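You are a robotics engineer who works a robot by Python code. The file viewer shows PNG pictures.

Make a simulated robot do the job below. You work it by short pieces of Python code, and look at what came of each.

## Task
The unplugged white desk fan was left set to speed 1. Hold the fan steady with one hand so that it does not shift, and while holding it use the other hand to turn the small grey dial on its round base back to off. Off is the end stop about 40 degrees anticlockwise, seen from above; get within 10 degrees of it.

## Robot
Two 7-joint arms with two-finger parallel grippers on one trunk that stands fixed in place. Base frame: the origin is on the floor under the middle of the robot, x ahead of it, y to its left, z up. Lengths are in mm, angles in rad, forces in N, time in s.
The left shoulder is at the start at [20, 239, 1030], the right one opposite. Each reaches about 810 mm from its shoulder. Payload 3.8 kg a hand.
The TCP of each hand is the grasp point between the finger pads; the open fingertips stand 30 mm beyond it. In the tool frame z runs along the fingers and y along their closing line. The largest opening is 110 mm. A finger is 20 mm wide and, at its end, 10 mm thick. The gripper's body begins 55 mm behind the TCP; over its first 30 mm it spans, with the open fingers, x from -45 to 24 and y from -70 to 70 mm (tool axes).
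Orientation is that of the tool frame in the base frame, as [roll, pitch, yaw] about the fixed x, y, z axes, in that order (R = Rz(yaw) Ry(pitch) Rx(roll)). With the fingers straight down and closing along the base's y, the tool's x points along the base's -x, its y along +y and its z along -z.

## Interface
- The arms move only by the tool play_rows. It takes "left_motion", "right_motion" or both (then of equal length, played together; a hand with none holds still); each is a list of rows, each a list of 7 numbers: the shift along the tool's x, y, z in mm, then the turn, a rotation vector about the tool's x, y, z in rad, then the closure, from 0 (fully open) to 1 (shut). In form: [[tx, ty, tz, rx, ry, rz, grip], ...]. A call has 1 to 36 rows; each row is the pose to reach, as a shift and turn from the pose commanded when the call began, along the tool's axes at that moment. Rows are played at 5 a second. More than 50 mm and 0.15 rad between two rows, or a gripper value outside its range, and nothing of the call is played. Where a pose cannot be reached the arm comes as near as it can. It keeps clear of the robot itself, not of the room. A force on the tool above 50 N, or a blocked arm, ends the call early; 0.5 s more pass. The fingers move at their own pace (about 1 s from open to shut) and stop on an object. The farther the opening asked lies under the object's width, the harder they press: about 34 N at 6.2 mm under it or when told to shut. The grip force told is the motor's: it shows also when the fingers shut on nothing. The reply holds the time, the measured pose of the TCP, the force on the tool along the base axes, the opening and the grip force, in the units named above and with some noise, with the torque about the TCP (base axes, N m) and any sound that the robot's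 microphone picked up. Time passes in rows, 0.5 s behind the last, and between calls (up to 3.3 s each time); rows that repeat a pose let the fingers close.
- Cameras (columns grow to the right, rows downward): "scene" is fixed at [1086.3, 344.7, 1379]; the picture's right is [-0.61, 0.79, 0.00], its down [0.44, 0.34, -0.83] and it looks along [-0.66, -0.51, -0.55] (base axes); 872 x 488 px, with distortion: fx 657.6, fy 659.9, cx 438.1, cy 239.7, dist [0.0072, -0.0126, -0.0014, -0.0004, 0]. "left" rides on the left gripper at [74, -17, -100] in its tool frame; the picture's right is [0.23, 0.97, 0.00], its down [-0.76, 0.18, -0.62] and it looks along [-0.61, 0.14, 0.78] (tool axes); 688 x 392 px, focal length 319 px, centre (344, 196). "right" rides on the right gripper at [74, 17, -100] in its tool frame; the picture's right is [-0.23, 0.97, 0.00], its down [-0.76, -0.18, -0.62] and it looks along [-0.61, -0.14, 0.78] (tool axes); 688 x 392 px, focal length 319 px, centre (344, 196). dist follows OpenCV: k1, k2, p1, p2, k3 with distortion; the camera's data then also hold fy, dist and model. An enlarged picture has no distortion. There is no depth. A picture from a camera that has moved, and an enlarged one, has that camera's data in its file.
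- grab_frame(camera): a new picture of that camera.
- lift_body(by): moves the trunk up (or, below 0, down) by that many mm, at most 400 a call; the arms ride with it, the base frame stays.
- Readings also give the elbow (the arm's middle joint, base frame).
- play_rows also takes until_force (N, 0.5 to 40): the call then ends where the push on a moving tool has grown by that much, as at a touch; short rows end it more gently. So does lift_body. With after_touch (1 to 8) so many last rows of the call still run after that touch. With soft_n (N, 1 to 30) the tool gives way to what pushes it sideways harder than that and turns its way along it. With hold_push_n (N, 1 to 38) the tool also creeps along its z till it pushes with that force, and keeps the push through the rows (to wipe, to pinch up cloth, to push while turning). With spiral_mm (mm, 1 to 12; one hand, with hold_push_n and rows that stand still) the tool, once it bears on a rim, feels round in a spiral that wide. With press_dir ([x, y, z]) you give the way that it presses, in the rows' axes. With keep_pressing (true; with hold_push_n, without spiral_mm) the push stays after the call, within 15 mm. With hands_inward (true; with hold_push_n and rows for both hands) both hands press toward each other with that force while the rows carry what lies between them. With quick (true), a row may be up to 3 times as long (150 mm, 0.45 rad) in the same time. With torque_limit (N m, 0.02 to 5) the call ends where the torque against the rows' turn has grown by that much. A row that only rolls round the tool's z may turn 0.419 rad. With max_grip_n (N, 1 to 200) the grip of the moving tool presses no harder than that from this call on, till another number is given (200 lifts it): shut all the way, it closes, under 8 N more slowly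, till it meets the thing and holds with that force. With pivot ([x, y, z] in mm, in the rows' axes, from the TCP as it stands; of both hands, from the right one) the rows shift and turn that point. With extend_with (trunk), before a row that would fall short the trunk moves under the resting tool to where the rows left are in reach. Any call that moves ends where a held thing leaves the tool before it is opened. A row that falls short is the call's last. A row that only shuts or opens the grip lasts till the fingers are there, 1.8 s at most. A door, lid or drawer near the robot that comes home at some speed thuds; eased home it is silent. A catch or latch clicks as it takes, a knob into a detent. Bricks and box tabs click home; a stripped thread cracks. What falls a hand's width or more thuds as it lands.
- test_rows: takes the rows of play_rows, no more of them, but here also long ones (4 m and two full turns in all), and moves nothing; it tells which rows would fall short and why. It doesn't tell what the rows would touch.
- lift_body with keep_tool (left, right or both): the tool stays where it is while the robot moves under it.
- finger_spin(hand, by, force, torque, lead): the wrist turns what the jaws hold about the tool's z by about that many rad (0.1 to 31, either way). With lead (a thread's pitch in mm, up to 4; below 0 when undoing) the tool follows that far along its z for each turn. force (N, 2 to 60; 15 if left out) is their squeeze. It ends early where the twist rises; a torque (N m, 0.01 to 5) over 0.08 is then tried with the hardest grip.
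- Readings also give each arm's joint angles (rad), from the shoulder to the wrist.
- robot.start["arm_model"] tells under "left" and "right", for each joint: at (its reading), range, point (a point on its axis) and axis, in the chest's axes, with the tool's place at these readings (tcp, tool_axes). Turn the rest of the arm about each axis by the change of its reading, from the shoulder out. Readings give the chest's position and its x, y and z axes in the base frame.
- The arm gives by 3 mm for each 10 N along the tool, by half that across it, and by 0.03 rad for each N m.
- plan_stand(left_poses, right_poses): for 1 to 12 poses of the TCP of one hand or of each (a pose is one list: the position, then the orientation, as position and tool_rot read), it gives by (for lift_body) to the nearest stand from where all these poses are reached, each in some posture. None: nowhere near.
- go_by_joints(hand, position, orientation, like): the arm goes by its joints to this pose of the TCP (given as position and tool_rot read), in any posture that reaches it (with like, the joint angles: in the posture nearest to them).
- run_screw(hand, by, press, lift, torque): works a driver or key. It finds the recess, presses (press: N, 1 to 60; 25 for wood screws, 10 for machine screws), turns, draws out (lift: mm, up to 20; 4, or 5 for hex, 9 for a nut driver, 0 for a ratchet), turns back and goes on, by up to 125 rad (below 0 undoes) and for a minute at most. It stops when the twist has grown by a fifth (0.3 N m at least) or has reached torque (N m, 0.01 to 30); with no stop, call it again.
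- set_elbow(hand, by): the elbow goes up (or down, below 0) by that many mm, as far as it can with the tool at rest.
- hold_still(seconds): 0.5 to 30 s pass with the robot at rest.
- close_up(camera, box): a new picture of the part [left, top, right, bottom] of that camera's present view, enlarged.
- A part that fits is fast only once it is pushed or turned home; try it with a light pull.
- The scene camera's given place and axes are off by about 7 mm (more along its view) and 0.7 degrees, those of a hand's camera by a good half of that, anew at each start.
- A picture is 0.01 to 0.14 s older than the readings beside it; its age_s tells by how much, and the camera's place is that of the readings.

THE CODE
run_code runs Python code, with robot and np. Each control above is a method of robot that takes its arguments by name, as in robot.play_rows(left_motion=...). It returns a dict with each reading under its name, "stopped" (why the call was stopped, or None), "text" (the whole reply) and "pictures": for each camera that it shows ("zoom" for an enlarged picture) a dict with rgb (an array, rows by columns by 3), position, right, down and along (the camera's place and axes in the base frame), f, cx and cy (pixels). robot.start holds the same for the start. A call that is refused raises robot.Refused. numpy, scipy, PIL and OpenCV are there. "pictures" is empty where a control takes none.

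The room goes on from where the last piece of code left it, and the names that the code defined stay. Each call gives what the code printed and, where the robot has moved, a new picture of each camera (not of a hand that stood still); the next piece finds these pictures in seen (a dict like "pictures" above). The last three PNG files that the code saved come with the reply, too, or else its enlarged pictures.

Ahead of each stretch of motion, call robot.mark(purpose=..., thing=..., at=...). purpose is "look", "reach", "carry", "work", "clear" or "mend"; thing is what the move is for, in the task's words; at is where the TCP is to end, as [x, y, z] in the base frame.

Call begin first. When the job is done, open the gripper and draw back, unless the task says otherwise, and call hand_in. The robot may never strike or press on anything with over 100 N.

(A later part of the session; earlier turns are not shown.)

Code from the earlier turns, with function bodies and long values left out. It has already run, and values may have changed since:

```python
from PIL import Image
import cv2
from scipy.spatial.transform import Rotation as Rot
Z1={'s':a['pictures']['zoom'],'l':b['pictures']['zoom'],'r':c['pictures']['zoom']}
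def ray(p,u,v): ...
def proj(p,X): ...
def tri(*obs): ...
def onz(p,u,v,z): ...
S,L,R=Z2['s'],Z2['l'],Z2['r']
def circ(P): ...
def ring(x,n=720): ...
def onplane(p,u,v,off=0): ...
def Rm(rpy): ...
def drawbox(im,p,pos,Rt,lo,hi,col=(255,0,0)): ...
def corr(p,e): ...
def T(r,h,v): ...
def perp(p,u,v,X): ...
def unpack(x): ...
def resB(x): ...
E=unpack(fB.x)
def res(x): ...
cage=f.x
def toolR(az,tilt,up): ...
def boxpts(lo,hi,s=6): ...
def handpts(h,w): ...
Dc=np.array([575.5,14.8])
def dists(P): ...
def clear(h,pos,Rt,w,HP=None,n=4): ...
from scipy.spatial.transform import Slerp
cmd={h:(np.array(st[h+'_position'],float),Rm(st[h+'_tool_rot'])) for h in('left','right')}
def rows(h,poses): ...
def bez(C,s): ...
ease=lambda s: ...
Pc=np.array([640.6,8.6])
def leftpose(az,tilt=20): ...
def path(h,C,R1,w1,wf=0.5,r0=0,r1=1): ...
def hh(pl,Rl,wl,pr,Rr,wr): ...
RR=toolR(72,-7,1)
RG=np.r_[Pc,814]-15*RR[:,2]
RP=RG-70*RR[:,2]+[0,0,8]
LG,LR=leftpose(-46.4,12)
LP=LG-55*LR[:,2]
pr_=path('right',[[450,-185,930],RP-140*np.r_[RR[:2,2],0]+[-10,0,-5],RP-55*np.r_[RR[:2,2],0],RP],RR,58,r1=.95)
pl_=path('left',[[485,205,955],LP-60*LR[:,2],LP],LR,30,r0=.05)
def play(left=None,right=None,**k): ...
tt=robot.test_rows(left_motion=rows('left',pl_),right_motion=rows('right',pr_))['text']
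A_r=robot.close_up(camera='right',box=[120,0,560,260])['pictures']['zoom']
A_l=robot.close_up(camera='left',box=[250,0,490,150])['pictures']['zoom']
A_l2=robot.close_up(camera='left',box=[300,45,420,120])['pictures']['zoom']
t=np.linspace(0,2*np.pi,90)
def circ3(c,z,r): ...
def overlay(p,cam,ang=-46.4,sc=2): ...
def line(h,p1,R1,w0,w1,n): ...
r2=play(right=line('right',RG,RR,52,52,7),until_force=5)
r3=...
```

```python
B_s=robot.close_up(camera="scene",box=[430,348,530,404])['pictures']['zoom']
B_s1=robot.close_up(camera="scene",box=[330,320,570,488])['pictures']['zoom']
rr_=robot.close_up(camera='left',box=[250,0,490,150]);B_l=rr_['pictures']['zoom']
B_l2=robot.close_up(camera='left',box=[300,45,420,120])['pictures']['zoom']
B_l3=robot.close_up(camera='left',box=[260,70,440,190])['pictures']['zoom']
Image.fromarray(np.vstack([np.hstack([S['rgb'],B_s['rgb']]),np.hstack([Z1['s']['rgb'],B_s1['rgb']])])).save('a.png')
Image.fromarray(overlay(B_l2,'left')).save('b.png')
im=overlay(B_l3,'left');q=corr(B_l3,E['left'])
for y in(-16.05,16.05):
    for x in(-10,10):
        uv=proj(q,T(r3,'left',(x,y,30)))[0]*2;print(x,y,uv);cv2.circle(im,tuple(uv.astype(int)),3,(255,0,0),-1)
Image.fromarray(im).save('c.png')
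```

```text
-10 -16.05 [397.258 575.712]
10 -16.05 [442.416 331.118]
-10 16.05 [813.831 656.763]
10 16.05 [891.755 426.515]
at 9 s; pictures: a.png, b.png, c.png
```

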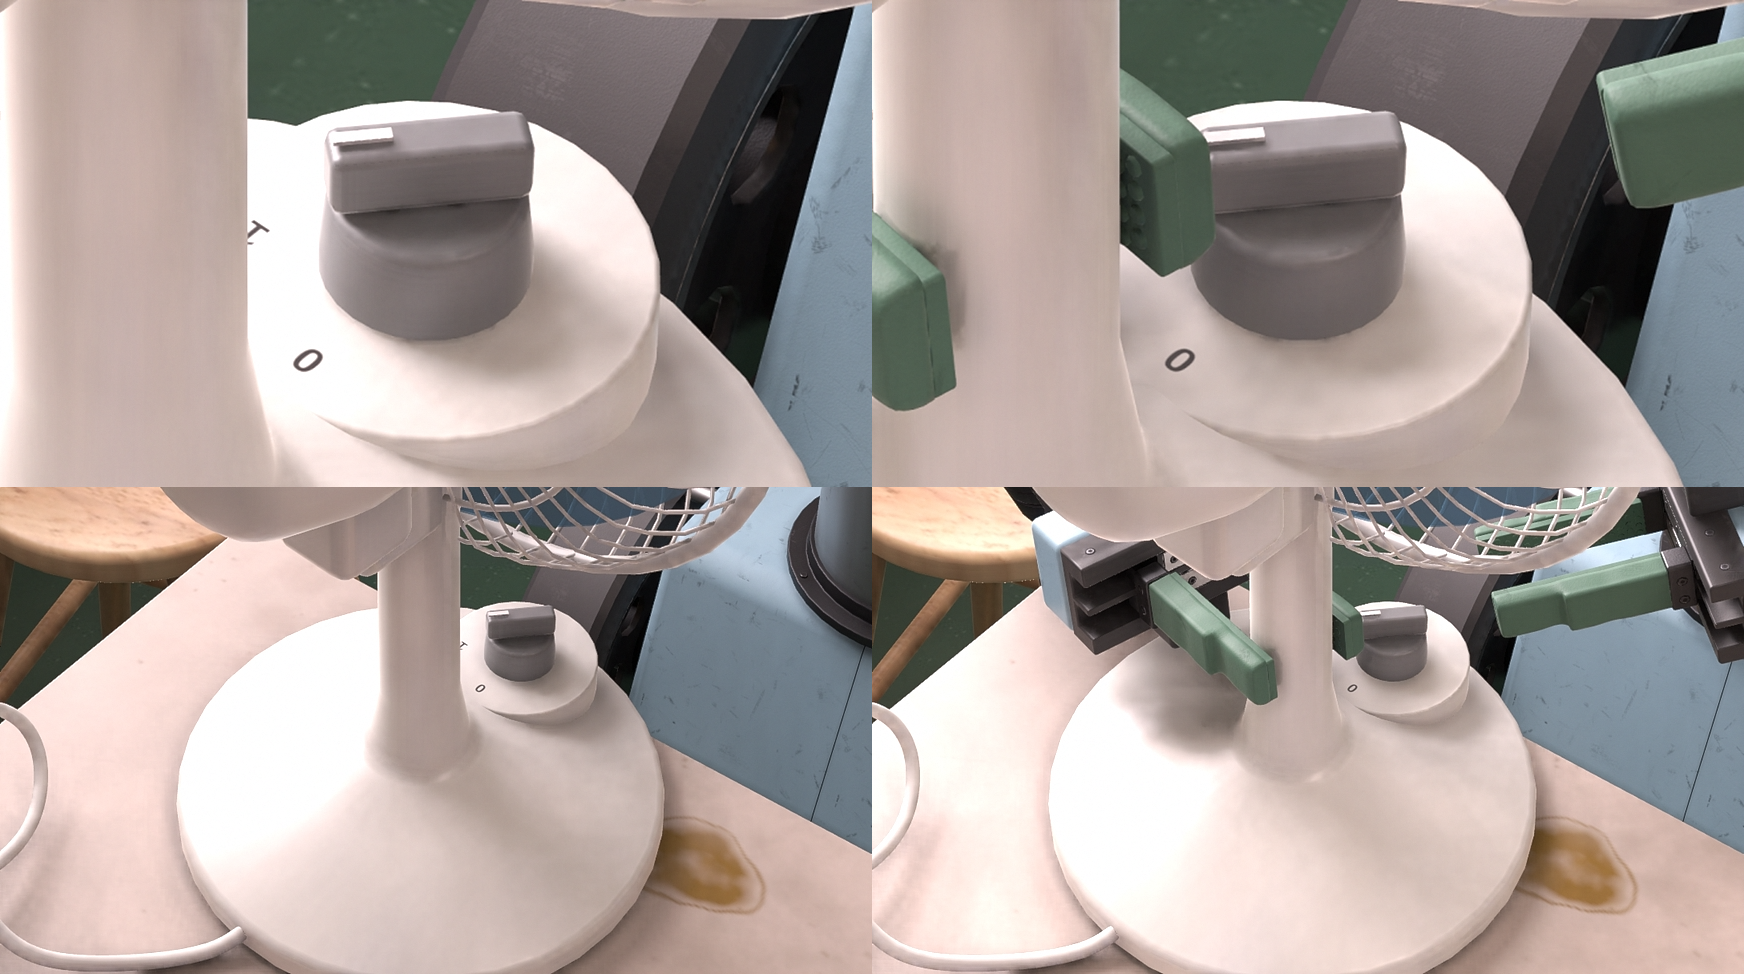

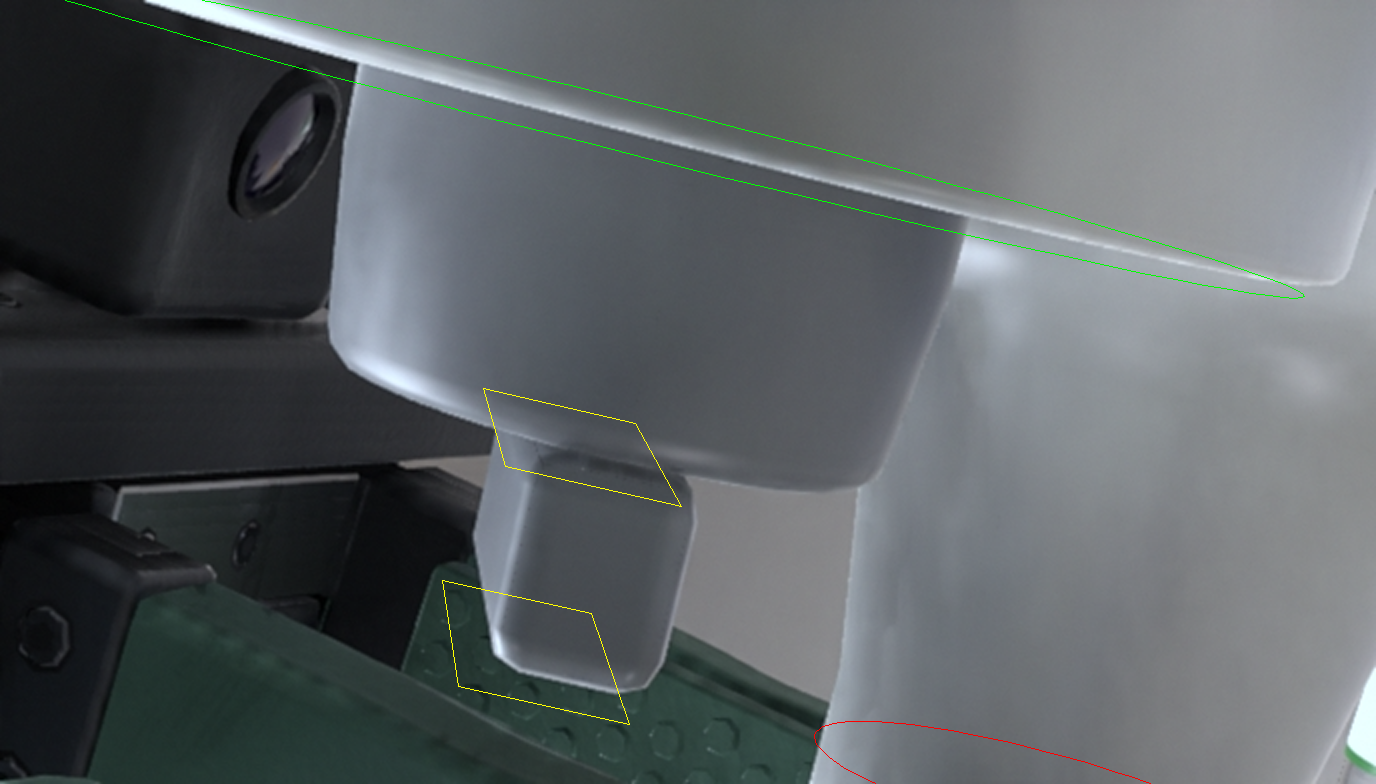

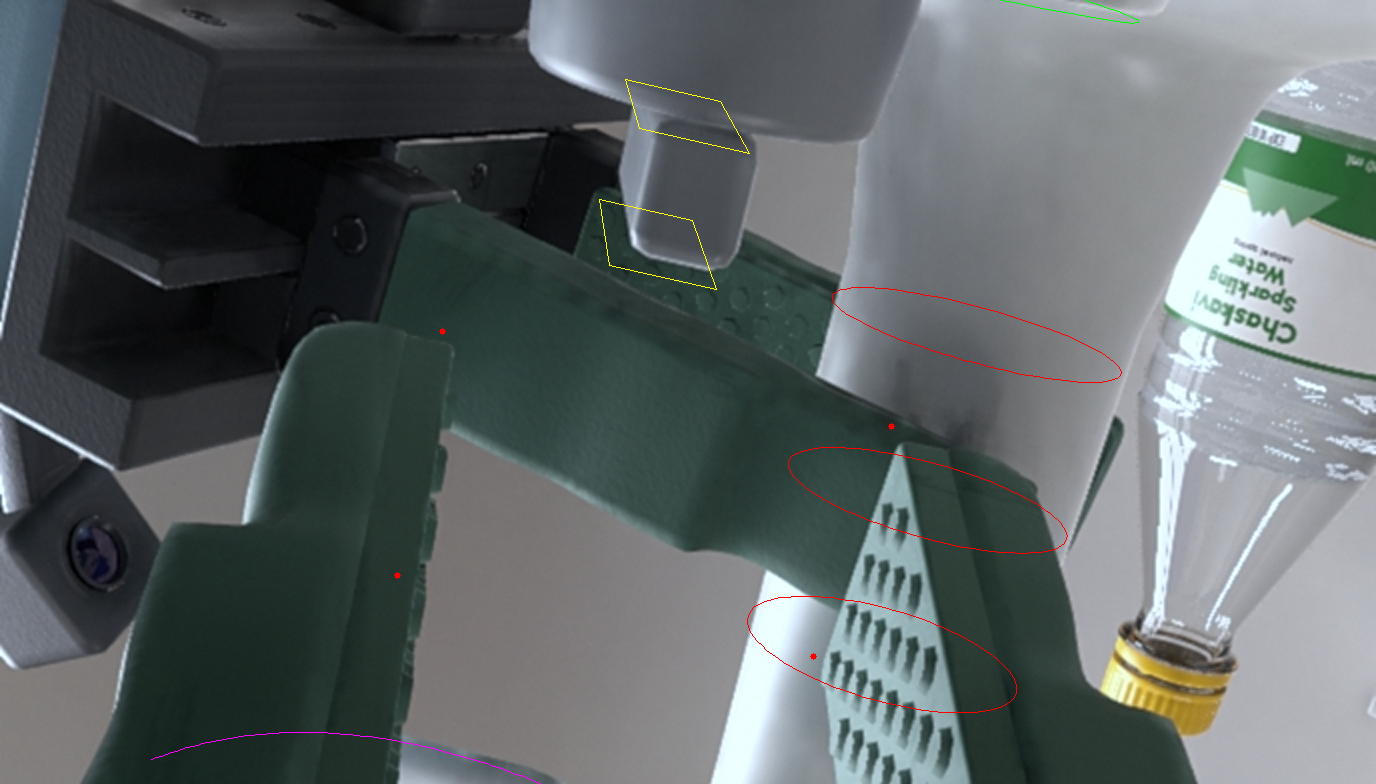

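```python
cs=corr(B_s,E['scene']);cl2=corr(B_l2,E['left']);cl3=corr(B_l3,E['left'])
ft=tri((cs,725,72),(cl3,823/2,676/2));print('tip',ft,T(r3,'left',(-10,16.05,30)),T(r2,'left',(-10,16.05,30)),cmd['left'][0]+cmd['left'][1]@[-10,16.05,30])
print('tail top',tri((cs,525,124),(cl2,575/2,680/2)))
print('tail bottom +y corner',tri((cs,531,192),(cl2,695/2,478/2)))
# knob axis from silhouettes: vertical planes
def vplane(p,a,b):
    o,d1=ray(p,*a);_,d2=ray(p,*b);d1=d1[:2]/np.linalg.norm(d1[:2]);d2=d2[:2]/np.linalg.norm(d2[:2]);d=d1+d2;d/=np.linalg.norm(d);return o[:2],d,np.arccos(d1@d2)/2
o1,d1,h1=vplane(corr(S,E['scene']),(320,262),(534,258));o2,d2,h2=vplane(cl2,(340/2,200/2),(928/2,340/2))
tt_=np.linalg.solve(np.stack([d1,-d2],1),o2-o1);print('axis',o1+tt_[0]*d1,tt_[0]*np.sin(h1),tt_[1]*np.sin(h2))
print(T(r3,'left',(74,-17,-100)),B_l3['position'])
```

```text
tip (array([560. ,  54.7, 806.1]), [0.1, 0.1]) [559.243  53.972 804.656] [559.243  53.972 804.656] [559.787  54.574 805.498]
tail top (array([566.2,  25.7, 783.1]), [0.8, 0.8])
tail bottom +y corner (array([568.1,  28.5, 772.2]), [1.0, 1.0])
axis [576.121  15.691] 15.845748081446416 15.772494411884134
[435.929 136.397 749.445] [435.3 137.5 750.2]
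at 9 s; pictures: none, as the robot has not moved
```

```python
Dc=np.array([575.9,15.6])
def leftpose(az,tilt=12):
    Rt=toolR(az,tilt,0);h=np.array([np.cos(np.radians(az)),np.sin(np.radians(az)),0])
    return np.r_[Dc,773.5]+11*h-Rt@[10,0,30],Rt
LG,LR=leftpose(-46)
RGm=np.array(r3['right_position'])
for az in(-46,-25,-5):print(hh(*leftpose(az),26,RGm,RR,35))
robot.mark(purpose='reach',thing='the small grey dial',at=[float(v) for v in LG])
r4=play(left=line('left',LG,LR,24,24,6),until_force=4);print(LG)
C_s=robot.close_up(camera="scene",box=[430,348,530,404])['pictures']['zoom']
C_l=robot.close_up(camera='left',box=[250,50,440,180])['pictures']['zoom']
```

```text
[(np.float64(12.8), 'fing', 'fing'), (np.float64(28.1), 'fing', 'body')]
[(np.float64(16.5), 'fing', 'fing'), (np.float64(30.1), 'fing', 'body')]
[(np.float64(10.2), 'fing', 'fing'), (np.float64(25.4), 'fing', 'body')]
t: 11.7
left_position: [562.9, 28.7, 789.8]
left_tool_rot: [-3.14, 1.361, 2.337]
left_ft_force: [0.5, -1.5, -0.4]
left_torque: [0.01, -0.01, 0.03]
left_gripper_width: 24.3
left_gripper_force: 0.1
left_joint angles: [0.84, 0.565, -1.175, 1.641, 0.36, -0.253, 0.627]
left_elbow: [240.3, 386.9, 844.5]
right_position: [635.4, -5.4, 811.3]
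right_tool_rot: [-0.027, -1.45, -1.857]
right_ft_force: [0.5, 0.3, 1.2]
right_torque: [-0.03, 0.03, -0.01]
right_gripper_width: 32.9
right_gripper_force: 30.3
right_joint angles: [1.007, 0.157, -1.004, 0.604, -0.368, 0.956, -1.929]
right_elbow: [298.8, -268.3, 871.6]
left joints allow a turn about the tool's z of: [5.76, -4.014]
trunk travel left (down, up): [-126.0, 444.0]
chest position: [-0.4, 1.0, 1029.7]
chest axes: [[1.0, 0.0, 0.0], [0.0, 1.0, 0.0], [0.0, 0.0, 1.0]]
[564.601  27.3   789.519]
at 12 s; pictures: scene, left, 046_zoom.png, 047_zoom.png
```

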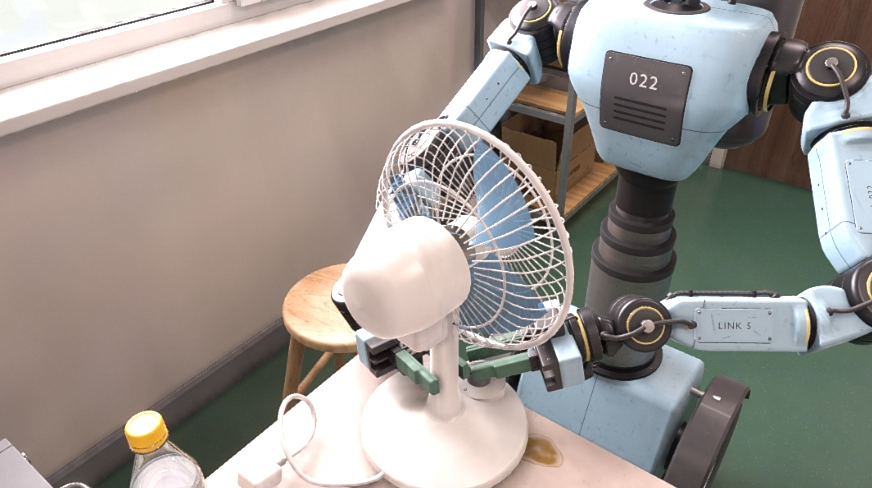

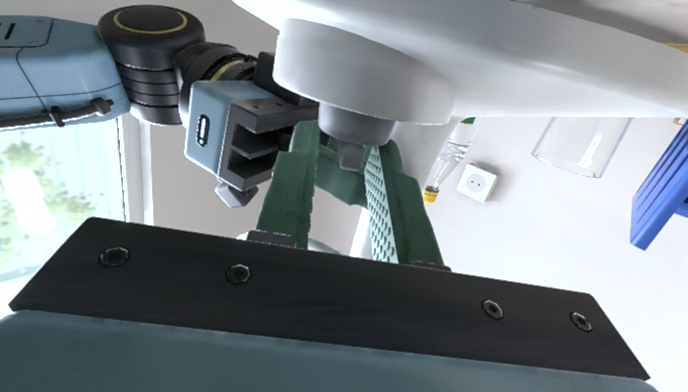

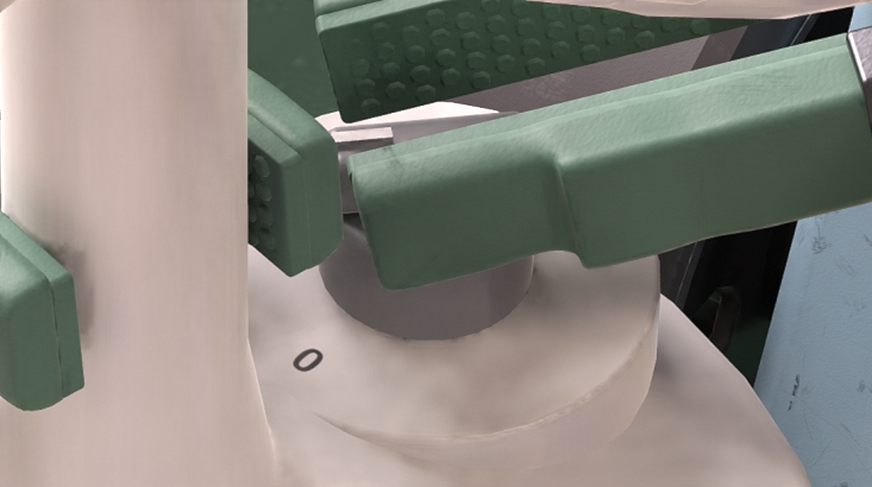

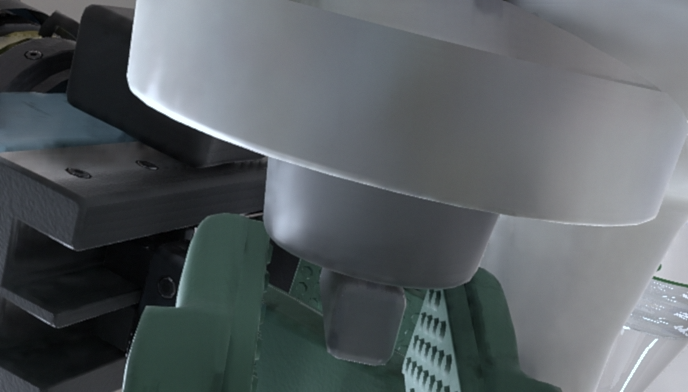

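```python
rr_=robot.close_up(camera='left',box=[290,95,410,180]);C_l2=rr_['pictures']['zoom'];print(rr_['text'])
print(C_l['position'],C_l2['position'],LG+LR@[74,-17,-100])
q=corr(C_l,E['left'])
o2,d2,h2=vplane(q,(266,200),(487,245))
tt_=np.linalg.solve(np.stack([d1,-d2],1),o2-o1);axp=o1+tt_[0]*d1;print('axis',axp,tt_[1]*np.sin(h2))
print('in tool', LR.T@(np.r_[axp,778]-C_l['position'])+[74,-17,-100], LR.T@(np.r_[Dc,778]-LG))
Image.fromarray(overlay(C_l2,'left')).save('b.png')
```

```text
4.61 times; it has an f, cx and cy of its own
[472.3  97.5 737.8] [472.3  97.5 737.8] [473.737  96.921 737.927]
axis [576.352  15.841] 15.511825343151182
in tool [ 7.438  1.124 19.8  ] [ 7.885  0.    18.305]
at 12 s; pictures: b.png
```

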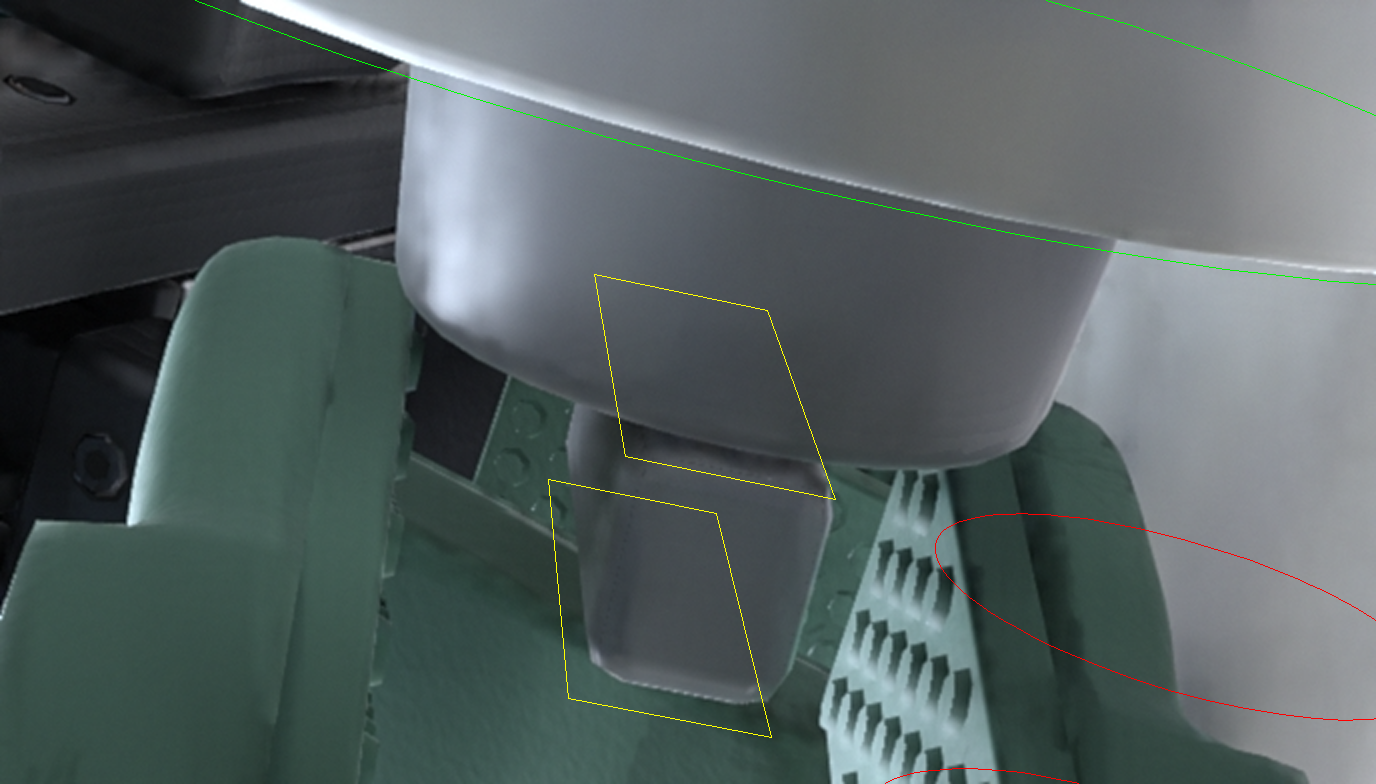

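```python
Dc=np.array([576.2,15.8]);LG,LR=leftpose(-46)
robot.mark(purpose='reach',thing='the small grey dial: grip its bar',at=[float(v) for v in LG])
r5=play(left=[(LG,LR,0)],max_grip_n=18)
if not r5['stopped'] and 5<r5['left_gripper_width']<13 and r5['left_gripper_force']>10 and np.linalg.norm(r5['left_ft_force'])<8:
    n=11;tp=[(*leftpose(-46+41*(.3*i/n+.7*ease(i/n))),0) for i in range(1,n+1)]
    robot.mark(purpose='work',thing='the small grey dial: turn it anticlockwise to off',at=[float(v) for v in tp[-1][0]])
    r6=play(left=tp,torque_limit=0.4)
D_s=robot.close_up(camera="scene",box=[430,348,530,404])['pictures']['zoom']
D_l=robot.close_up(camera='left',box=[250,50,440,180])['pictures']['zoom']
```

```text
t: 12.6
left_position: [562.9, 27.1, 790.0]
left_tool_rot: [-3.14, 1.361, 2.337]
left_ft_force: [1.4, 0.9, 0.3]
left_torque: [-0.02, 0.0, 0.03]
left_gripper_width: 9.0
left_gripper_force: 16.6
left_joint angles: [0.845, 0.565, -1.176, 1.637, 0.363, -0.253, 0.627]
left_elbow: [239.0, 389.4, 847.1]
right_position: [635.4, -5.4, 811.3]
right_tool_rot: [-0.027, -1.451, -1.857]
right_ft_force: [0.5, 0.6, 0.3]
right_torque: [-0.06, 0.04, 0.04]
right_gripper_width: 32.9
right_gripper_force: 30.2
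right_joint angles: [1.007, 0.159, -1.004, 0.604, -0.368, 0.955, -1.929]
right_elbow: [298.8, -268.3, 871.6]
left joints allow a turn about the tool's z of: [5.76, -4.014]
trunk travel left (down, up): [-126.0, 444.0]
chest position: [-0.4, 1.0, 1029.7]
chest axes: [[1.0, 0.0, 0.0], [0.0, 1.0, 0.0], [0.0, 0.0, 1.0]]
t: 15.1
left_position: [558.7, 17.4, 789.7]
left_tool_rot: [-3.119, 1.361, 3.069]
left_ft_force: [0.3, 3.0, 0.8]
left_torque: [0.07, -0.04, -0.42]
left_gripper_width: 9.3
left_gripper_force: 17.1
left_joint angles: [0.415, 0.052, -0.738, 1.693, -0.604, -0.922, 0.876]
left_elbow: [170.7, 235.2, 742.7]
right_position: [635.4, -5.4, 811.3]
right_tool_rot: [-0.023, -1.449, -1.859]
right_ft_force: [-1.2, 0.3, 0.2]
right_torque: [-0.09, 0.04, -0.09]
right_gripper_width: 32.9
right_gripper_force: 30.2
right_joint angles: [1.009, 0.155, -1.004, 0.597, -0.368, 0.96, -1.93]
right_elbow: [301.2, -264.9, 871.1]
left joints allow a turn about the tool's z of: [5.585, -1.396]
trunk travel left (down, up): [-126.0, 444.0]
chest position: [-0.5, 1.2, 1030.2]
chest axes: [[1.0, 0.0, 0.0001], [0.0, 1.0, -0.0002], [-0.0001, 0.0002, 1.0]]
heard: click
at 15 s; pictures: scene, left, 052_zoom.png, 053_zoom.png
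```

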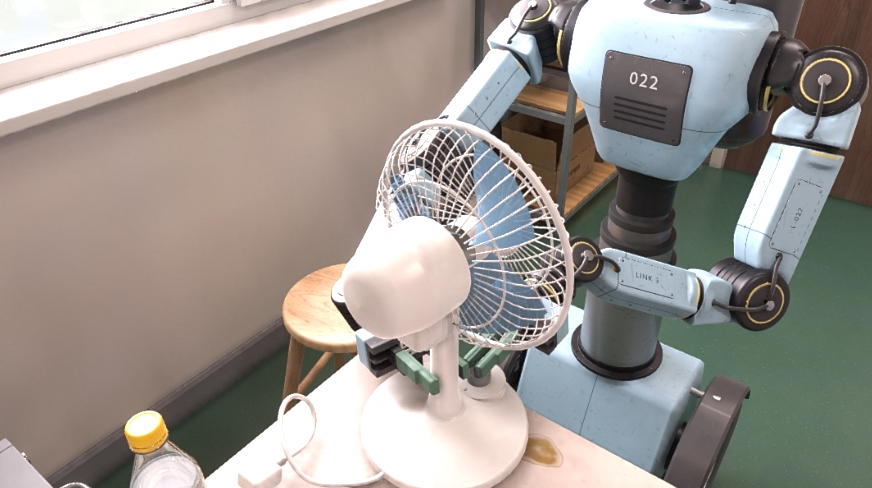

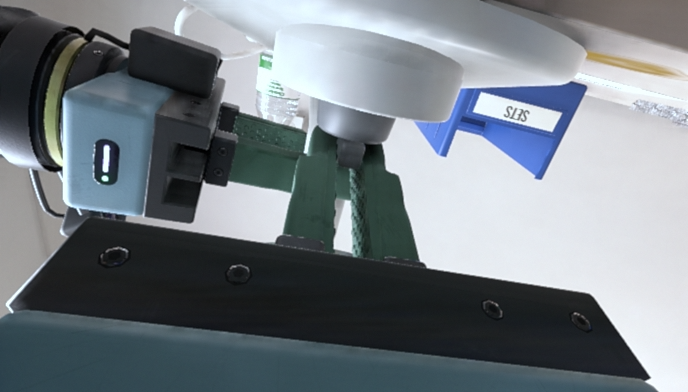

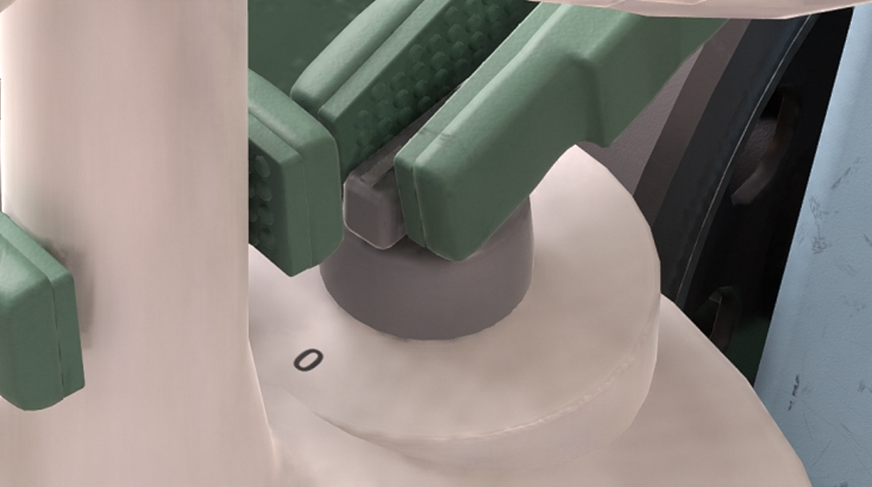

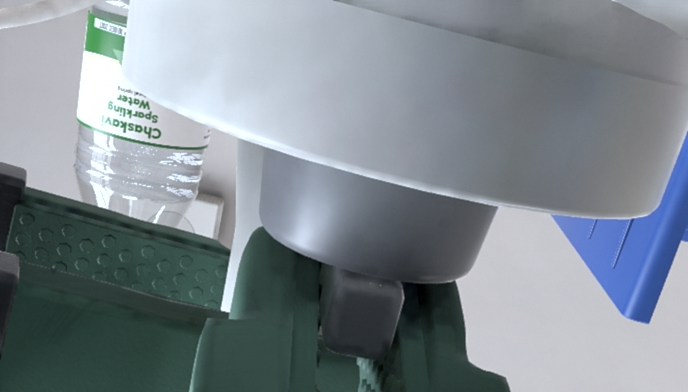

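```python
D_s2=robot.close_up(camera="scene",box=[455,355,505,383])['pictures']['zoom']
cs=corr(D_s,E['scene']);c0=corr(S,E['scene'])
mo0=onz(c0,333,139,783.4);mi0=onz(c0,393,133,783.4);print(mo0,mi0,np.degrees(np.arctan2(*(mo0-mi0)[[1,0]])),np.degrees(np.arctan2(*(mo0[:2]-Dc)[[1,0]])))
mo=onz(cs,365,181,783.4);print(mo,np.degrees(np.arctan2(*(mo[:2]-Dc)[[1,0]])))
z0=onz(cs,308,360,756.3);print(z0,np.degrees(np.arctan2(*(z0[:2]-Dc)[[1,0]])))
zz=Rm(r6['left_tool_rot'])[:,2];print(np.degrees(np.arctan2(zz[1],zz[0])),r6['stopped'])
```

```text
[584.874   4.421 783.4  ] [578.638  10.763 783.4  ] -45.48433938101032 -52.682069879002476
[589.119  13.065 783.4  ] -11.955183268362795
[601.351  11.961 756.3  ] -8.678728780520027
-5.48272571593068 None
at 15 s; pictures: 055_zoom.png
```

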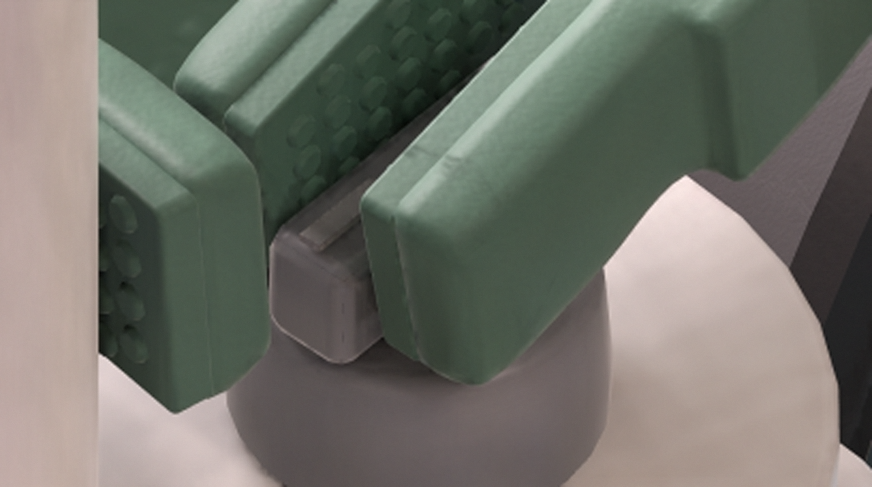

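```python
p0,R0=cmd['left'];LE=np.array([450,75,820.]);RE=toolR(-20,12,0)
sl=Slerp([0,1],Rot.from_matrix([R0,RE]));n=9
pp=[(p0,R0,25)]
for i in range(1,n+1):
    s=ease(i/n);pp.append((bez([p0,p0-45*R0[:,2],p0-85*R0[:,2],LE],s),sl(np.clip((s-.3)/.7,0,1)).as_matrix(),25+85*np.clip((s-.35)/.65,0,1)))
for p,Rt,w in pp:print(p.round(0),round(w),clear('left',p,Rt,w,n=2),hh(p,Rt,w,RG,RR,35)[0])
tt=robot.test_rows(left_motion=rows('left',pp))['text'];print(tt)
if 'every row' in tt:
    robot.mark(purpose='clear',thing='the small grey dial',at=[float(v) for v in LE])
    r7=play(left=pp)
    E_s=robot.close_up(camera="scene",box=[430,348,530,404])['pictures']['zoom']
```

```text
[560.  17. 790.] 25 [(-4.4, 'fing', 'knob'), (16.5, 'fing', 'plate')] (np.float64(12.4), 'fing', 'fing')
[556.  18. 790.] 25 [(-4.4, 'fing', 'knob'), (17.5, 'fing', 'plate')] (np.float64(16.2), 'fing', 'fing')
[544.  19. 793.] 25 [(-3.5, 'fing', 'knob'), (20.0, 'fing', 'plate')] (np.float64(27.2), 'fing', 'fing')
[527.  21. 797.] 25 [(7.3, 'fing', 'knob'), (23.7, 'fing', 'plate')] (np.float64(32.8), 'fing', 'body')
[508.  25. 801.] 34 [(27.2, 'fing', 'knob'), (29.6, 'fing', 'plate')] (np.float64(40.7), 'fing', 'body')
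[490.  33. 806.] 55 [(45.8, 'fing', 'plate'), (48.6, 'fing', 'cageCyl')] (np.float64(54.9), 'fing', 'body')
[473.  44. 811.] 76 [(56.8, 'fing', 'cageCyl'), (64.5, 'fing', 'plate')] (np.float64(74.1), 'fing', 'body')
[461.  58. 815.] 93 [(66.0, 'fing', 'cageCyl'), (80.8, 'fing', 'plate')] (np.float64(92.3), 'fing', 'body')
[453.  70. 819.] 106 [(73.2, 'fing', 'cageCyl'), (92.2, 'fing', 'plate')] (np.float64(105.8), 'fing', 'body')
[450.  75. 820.] 110 [(76.2, 'fing', 'cageCyl'), (96.6, 'fing', 'plate')] (np.float64(111.1), 'fing', 'body')
every row is in reach
t: 17.7
left_position: [448.3, 74.5, 819.1]
left_tool_rot: [-3.137, 1.361, 2.795]
left_ft_force: [-0.4, 0.6, 0.0]
left_torque: [-0.02, -0.01, 0.0]
left_gripper_width: 109.8
left_gripper_force: 0.1
left_joint angles: [0.246, 0.463, -0.749, 2.251, -0.269, -0.937, 0.745]
left_elbow: [111.4, 366.4, 746.1]
right_position: [635.4, -5.4, 811.2]
right_tool_rot: [-0.021, -1.448, -1.86]
right_ft_force: [0.6, 0.1, 0.2]
right_torque: [0.03, -0.03, 0.09]
right_gripper_width: 32.9
right_gripper_force: 30.5
right_joint angles: [1.009, 0.157, -1.004, 0.6, -0.368, 0.96, -1.93]
right_elbow: [301.2, -264.9, 871.1]
left joints allow a turn about the tool's z of: [5.411, -2.269]
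trunk travel left (down, up): [-126.0, 444.0]
chest position: [-0.4, 1.0, 1029.4]
chest axes: [[1.0, 0.0, -0.0001], [0.0, 1.0, 0.0], [0.0001, 0.0, 1.0]]
at 18 s; pictures: scene, left, 058_zoom.png
```

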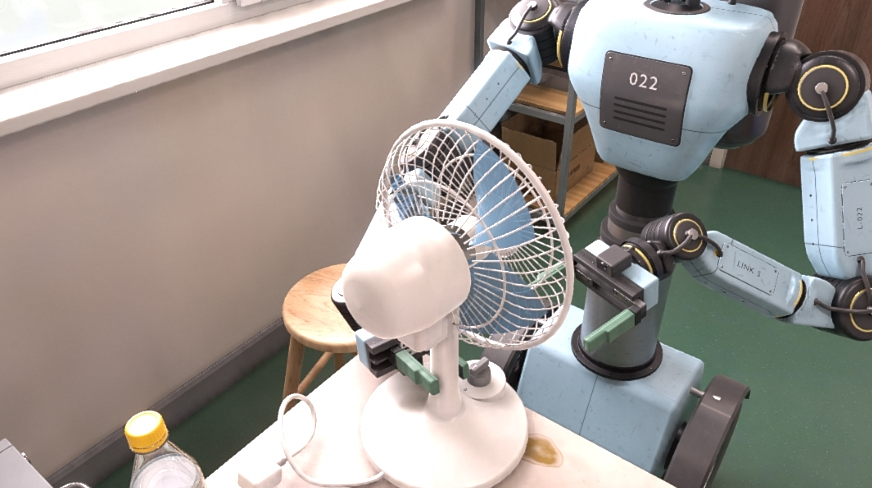

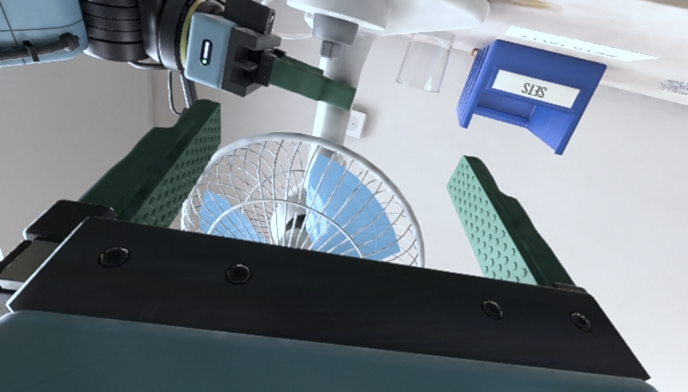

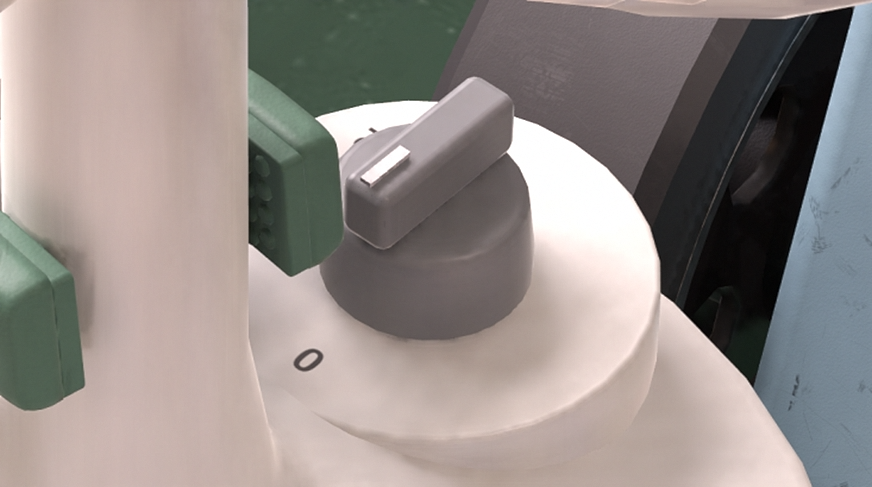

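```python
cs=corr(E_s,E['scene'])
ang=lambda a_,b_:np.degrees(np.arctan2(*(a_-b_)[[1,0]]))
a_now=ang(onz(cs,365,181,783.4),onz(cs,405,148,783.4));print('mark',a_now,'edge',ang(onz(cs,392,247,772),onz(cs,507,152,772)),'edge before',ang(onz(c0,345,212,772),onz(c0,520,198,772)))
p0,R0=cmd['right'];hz=np.r_[R0[:2,2],0];hz/=np.linalg.norm(hz);REnd=np.array([555,-160,820.]);Rend=toolR(58,-3,1)
sl=Slerp([0,1],Rot.from_matrix([R0,Rend]));n=11
pp=[(p0,R0,52)]
for i in range(1,n+1):
    s=ease(i/n);pp.append((bez([p0,p0-60*hz,p0-120*hz,REnd],s),sl(np.clip((s-.3)/.7,0,1)).as_matrix(),52+58*np.clip((s-.4)/.6,0,1)))
for p,Rt,w in pp:print(p.round(0),round(w),clear('right',p,Rt,w,n=3))
tt=robot.test_rows(right_motion=rows('right',pp))['text'];print(tt)
if 'every row' in tt and abs(a_now+5.3)<4:
    robot.mark(purpose='clear',thing='the white desk fan',at=[float(v) for v in REnd])
    r8=play(right=pp)
    F_s=robot.close_up(camera="scene",box=[330,320,570,488])['pictures']['zoom']
    F_s2=robot.close_up(camera="scene",box=[430,348,530,404])['pictures']['zoom']
```

```text
mark -5.425751065301886 edge -5.86823856824569 edge before -47.13696153565084
[636.  -6. 812.] 52 [(9.0, 'fing', 'post'), (13.2, 'box', 'base'), (14.5, 'cam', 'cageCyl')]
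[635. -10. 812.] 52 [(9.0, 'fing', 'post'), (14.2, 'box', 'base'), (17.3, 'fing', 'knob')]
[631. -20. 812.] 52 [(9.0, 'fing', 'post'), (16.9, 'box', 'base'), (19.4, 'fing', 'knob')]
[626. -37. 812.] 52 [(13.8, 'fing', 'post'), (21.8, 'box', 'base'), (22.5, 'fing', 'cageCyl')]
[619. -57. 812.] 52 [(25.0, 'fing', 'cageCyl'), (28.2, 'box', 'base'), (28.4, 'fing', 'post')]
[610. -78. 813.] 55 [(30.0, 'fing', 'cageCyl'), (37.2, 'box', 'table'), (42.0, 'fing', 'knob')]
[ 600. -100.  814.] 68 [(36.3, 'fing', 'cageCyl'), (39.7, 'box', 'table'), (52.1, 'wrist', 'table')]
[ 588. -120.  815.] 81 [(43.1, 'fing', 'cageCyl'), (44.0, 'box', 'table'), (63.5, 'wrist', 'table')]
[ 577. -136.  816.] 92 [(47.9, 'box', 'table'), (49.3, 'fing', 'cageCyl'), (69.0, 'body', 'table')]
[ 566. -149.  818.] 102 [(52.5, 'box', 'table'), (54.6, 'fing', 'cageCyl'), (73.3, 'body', 'table')]
[ 558. -157.  819.] 108 [(57.4, 'box', 'table'), (59.5, 'fing', 'cageCyl'), (77.1, 'body', 'table')]
[ 555. -160.  820.] 110 [(59.6, 'box', 'table'), (61.4, 'fing', 'cageCyl'), (78.7, 'body', 'table')]
every row is in reach
t: 20.7
left_position: [448.5, 74.4, 819.0]
left_tool_rot: [-3.139, 1.361, 2.795]
left_ft_force: [-0.5, -0.5, -1.2]
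left_torque: [-0.01, 0.01, -0.01]
left_gripper_width: 109.8
left_gripper_force: 0.1
left_joint angles: [0.246, 0.461, -0.749, 2.251, -0.269, -0.937, 0.745]
left_elbow: [112.8, 362.6, 745.7]
right_position: [553.6, -159.8, 819.9]
right_tool_rot: [-0.102, -1.52, -2.027]
right_ft_force: [0.0, 0.5, -0.1]
right_torque: [0.0, 0.01, -0.02]
right_gripper_width: 107.7
right_gripper_force: 0.0
right_joint angles: [0.686, 0.791, -0.92, 1.506, -0.298, 0.492, -1.85]
right_elbow: [186.2, -451.8, 850.7]
right joints allow a turn about the tool's z of: [5.76, -1.571]
trunk travel left (down, up): [-126.0, 444.0]
chest position: [0.3, 0.6, 1029.7]
chest axes: [[1.0, 0.0, 0.0001], [0.0, 1.0, 0.0], [-0.0001, 0.0, 1.0]]
at 21 s; pictures: scene, right, 062_zoom.png, 063_zoom.png
```

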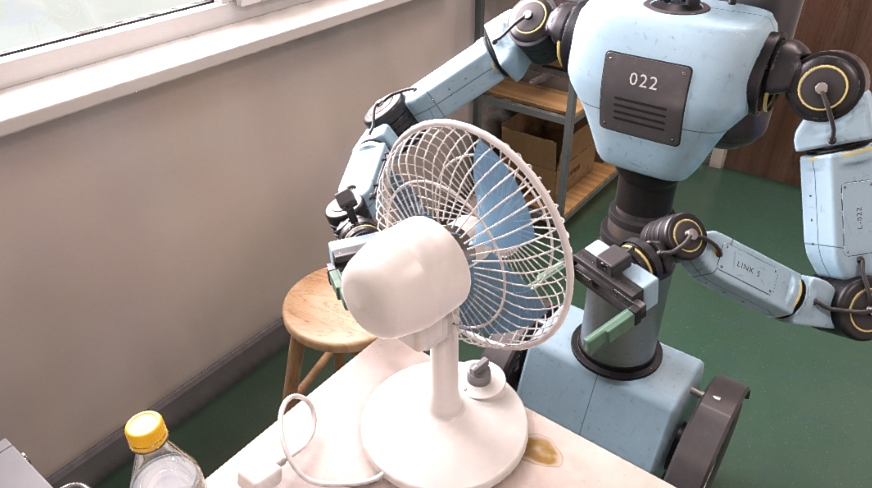

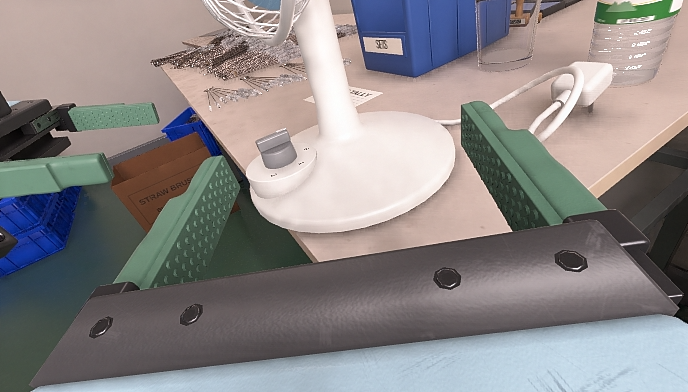

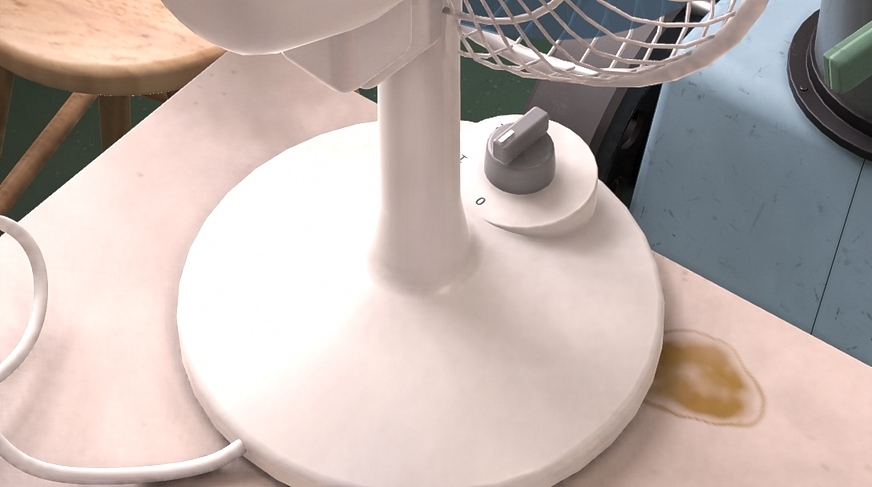

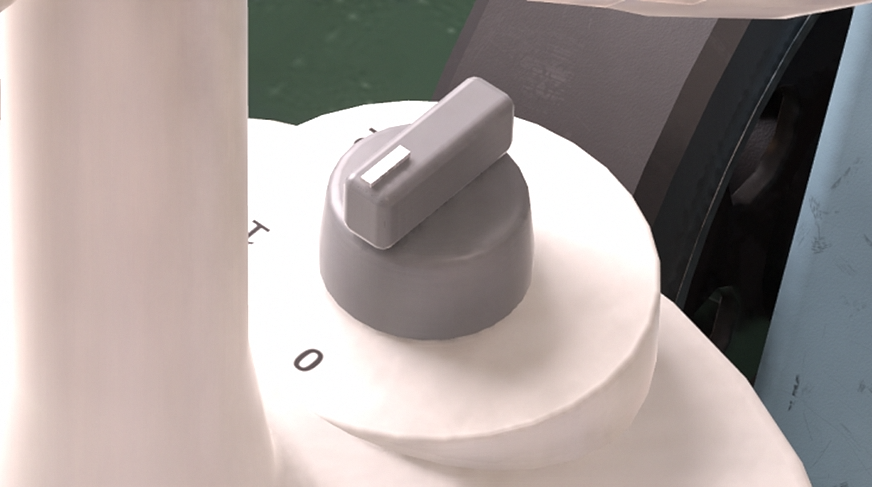

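Request:
hand_in()

```text
Handed in.
```

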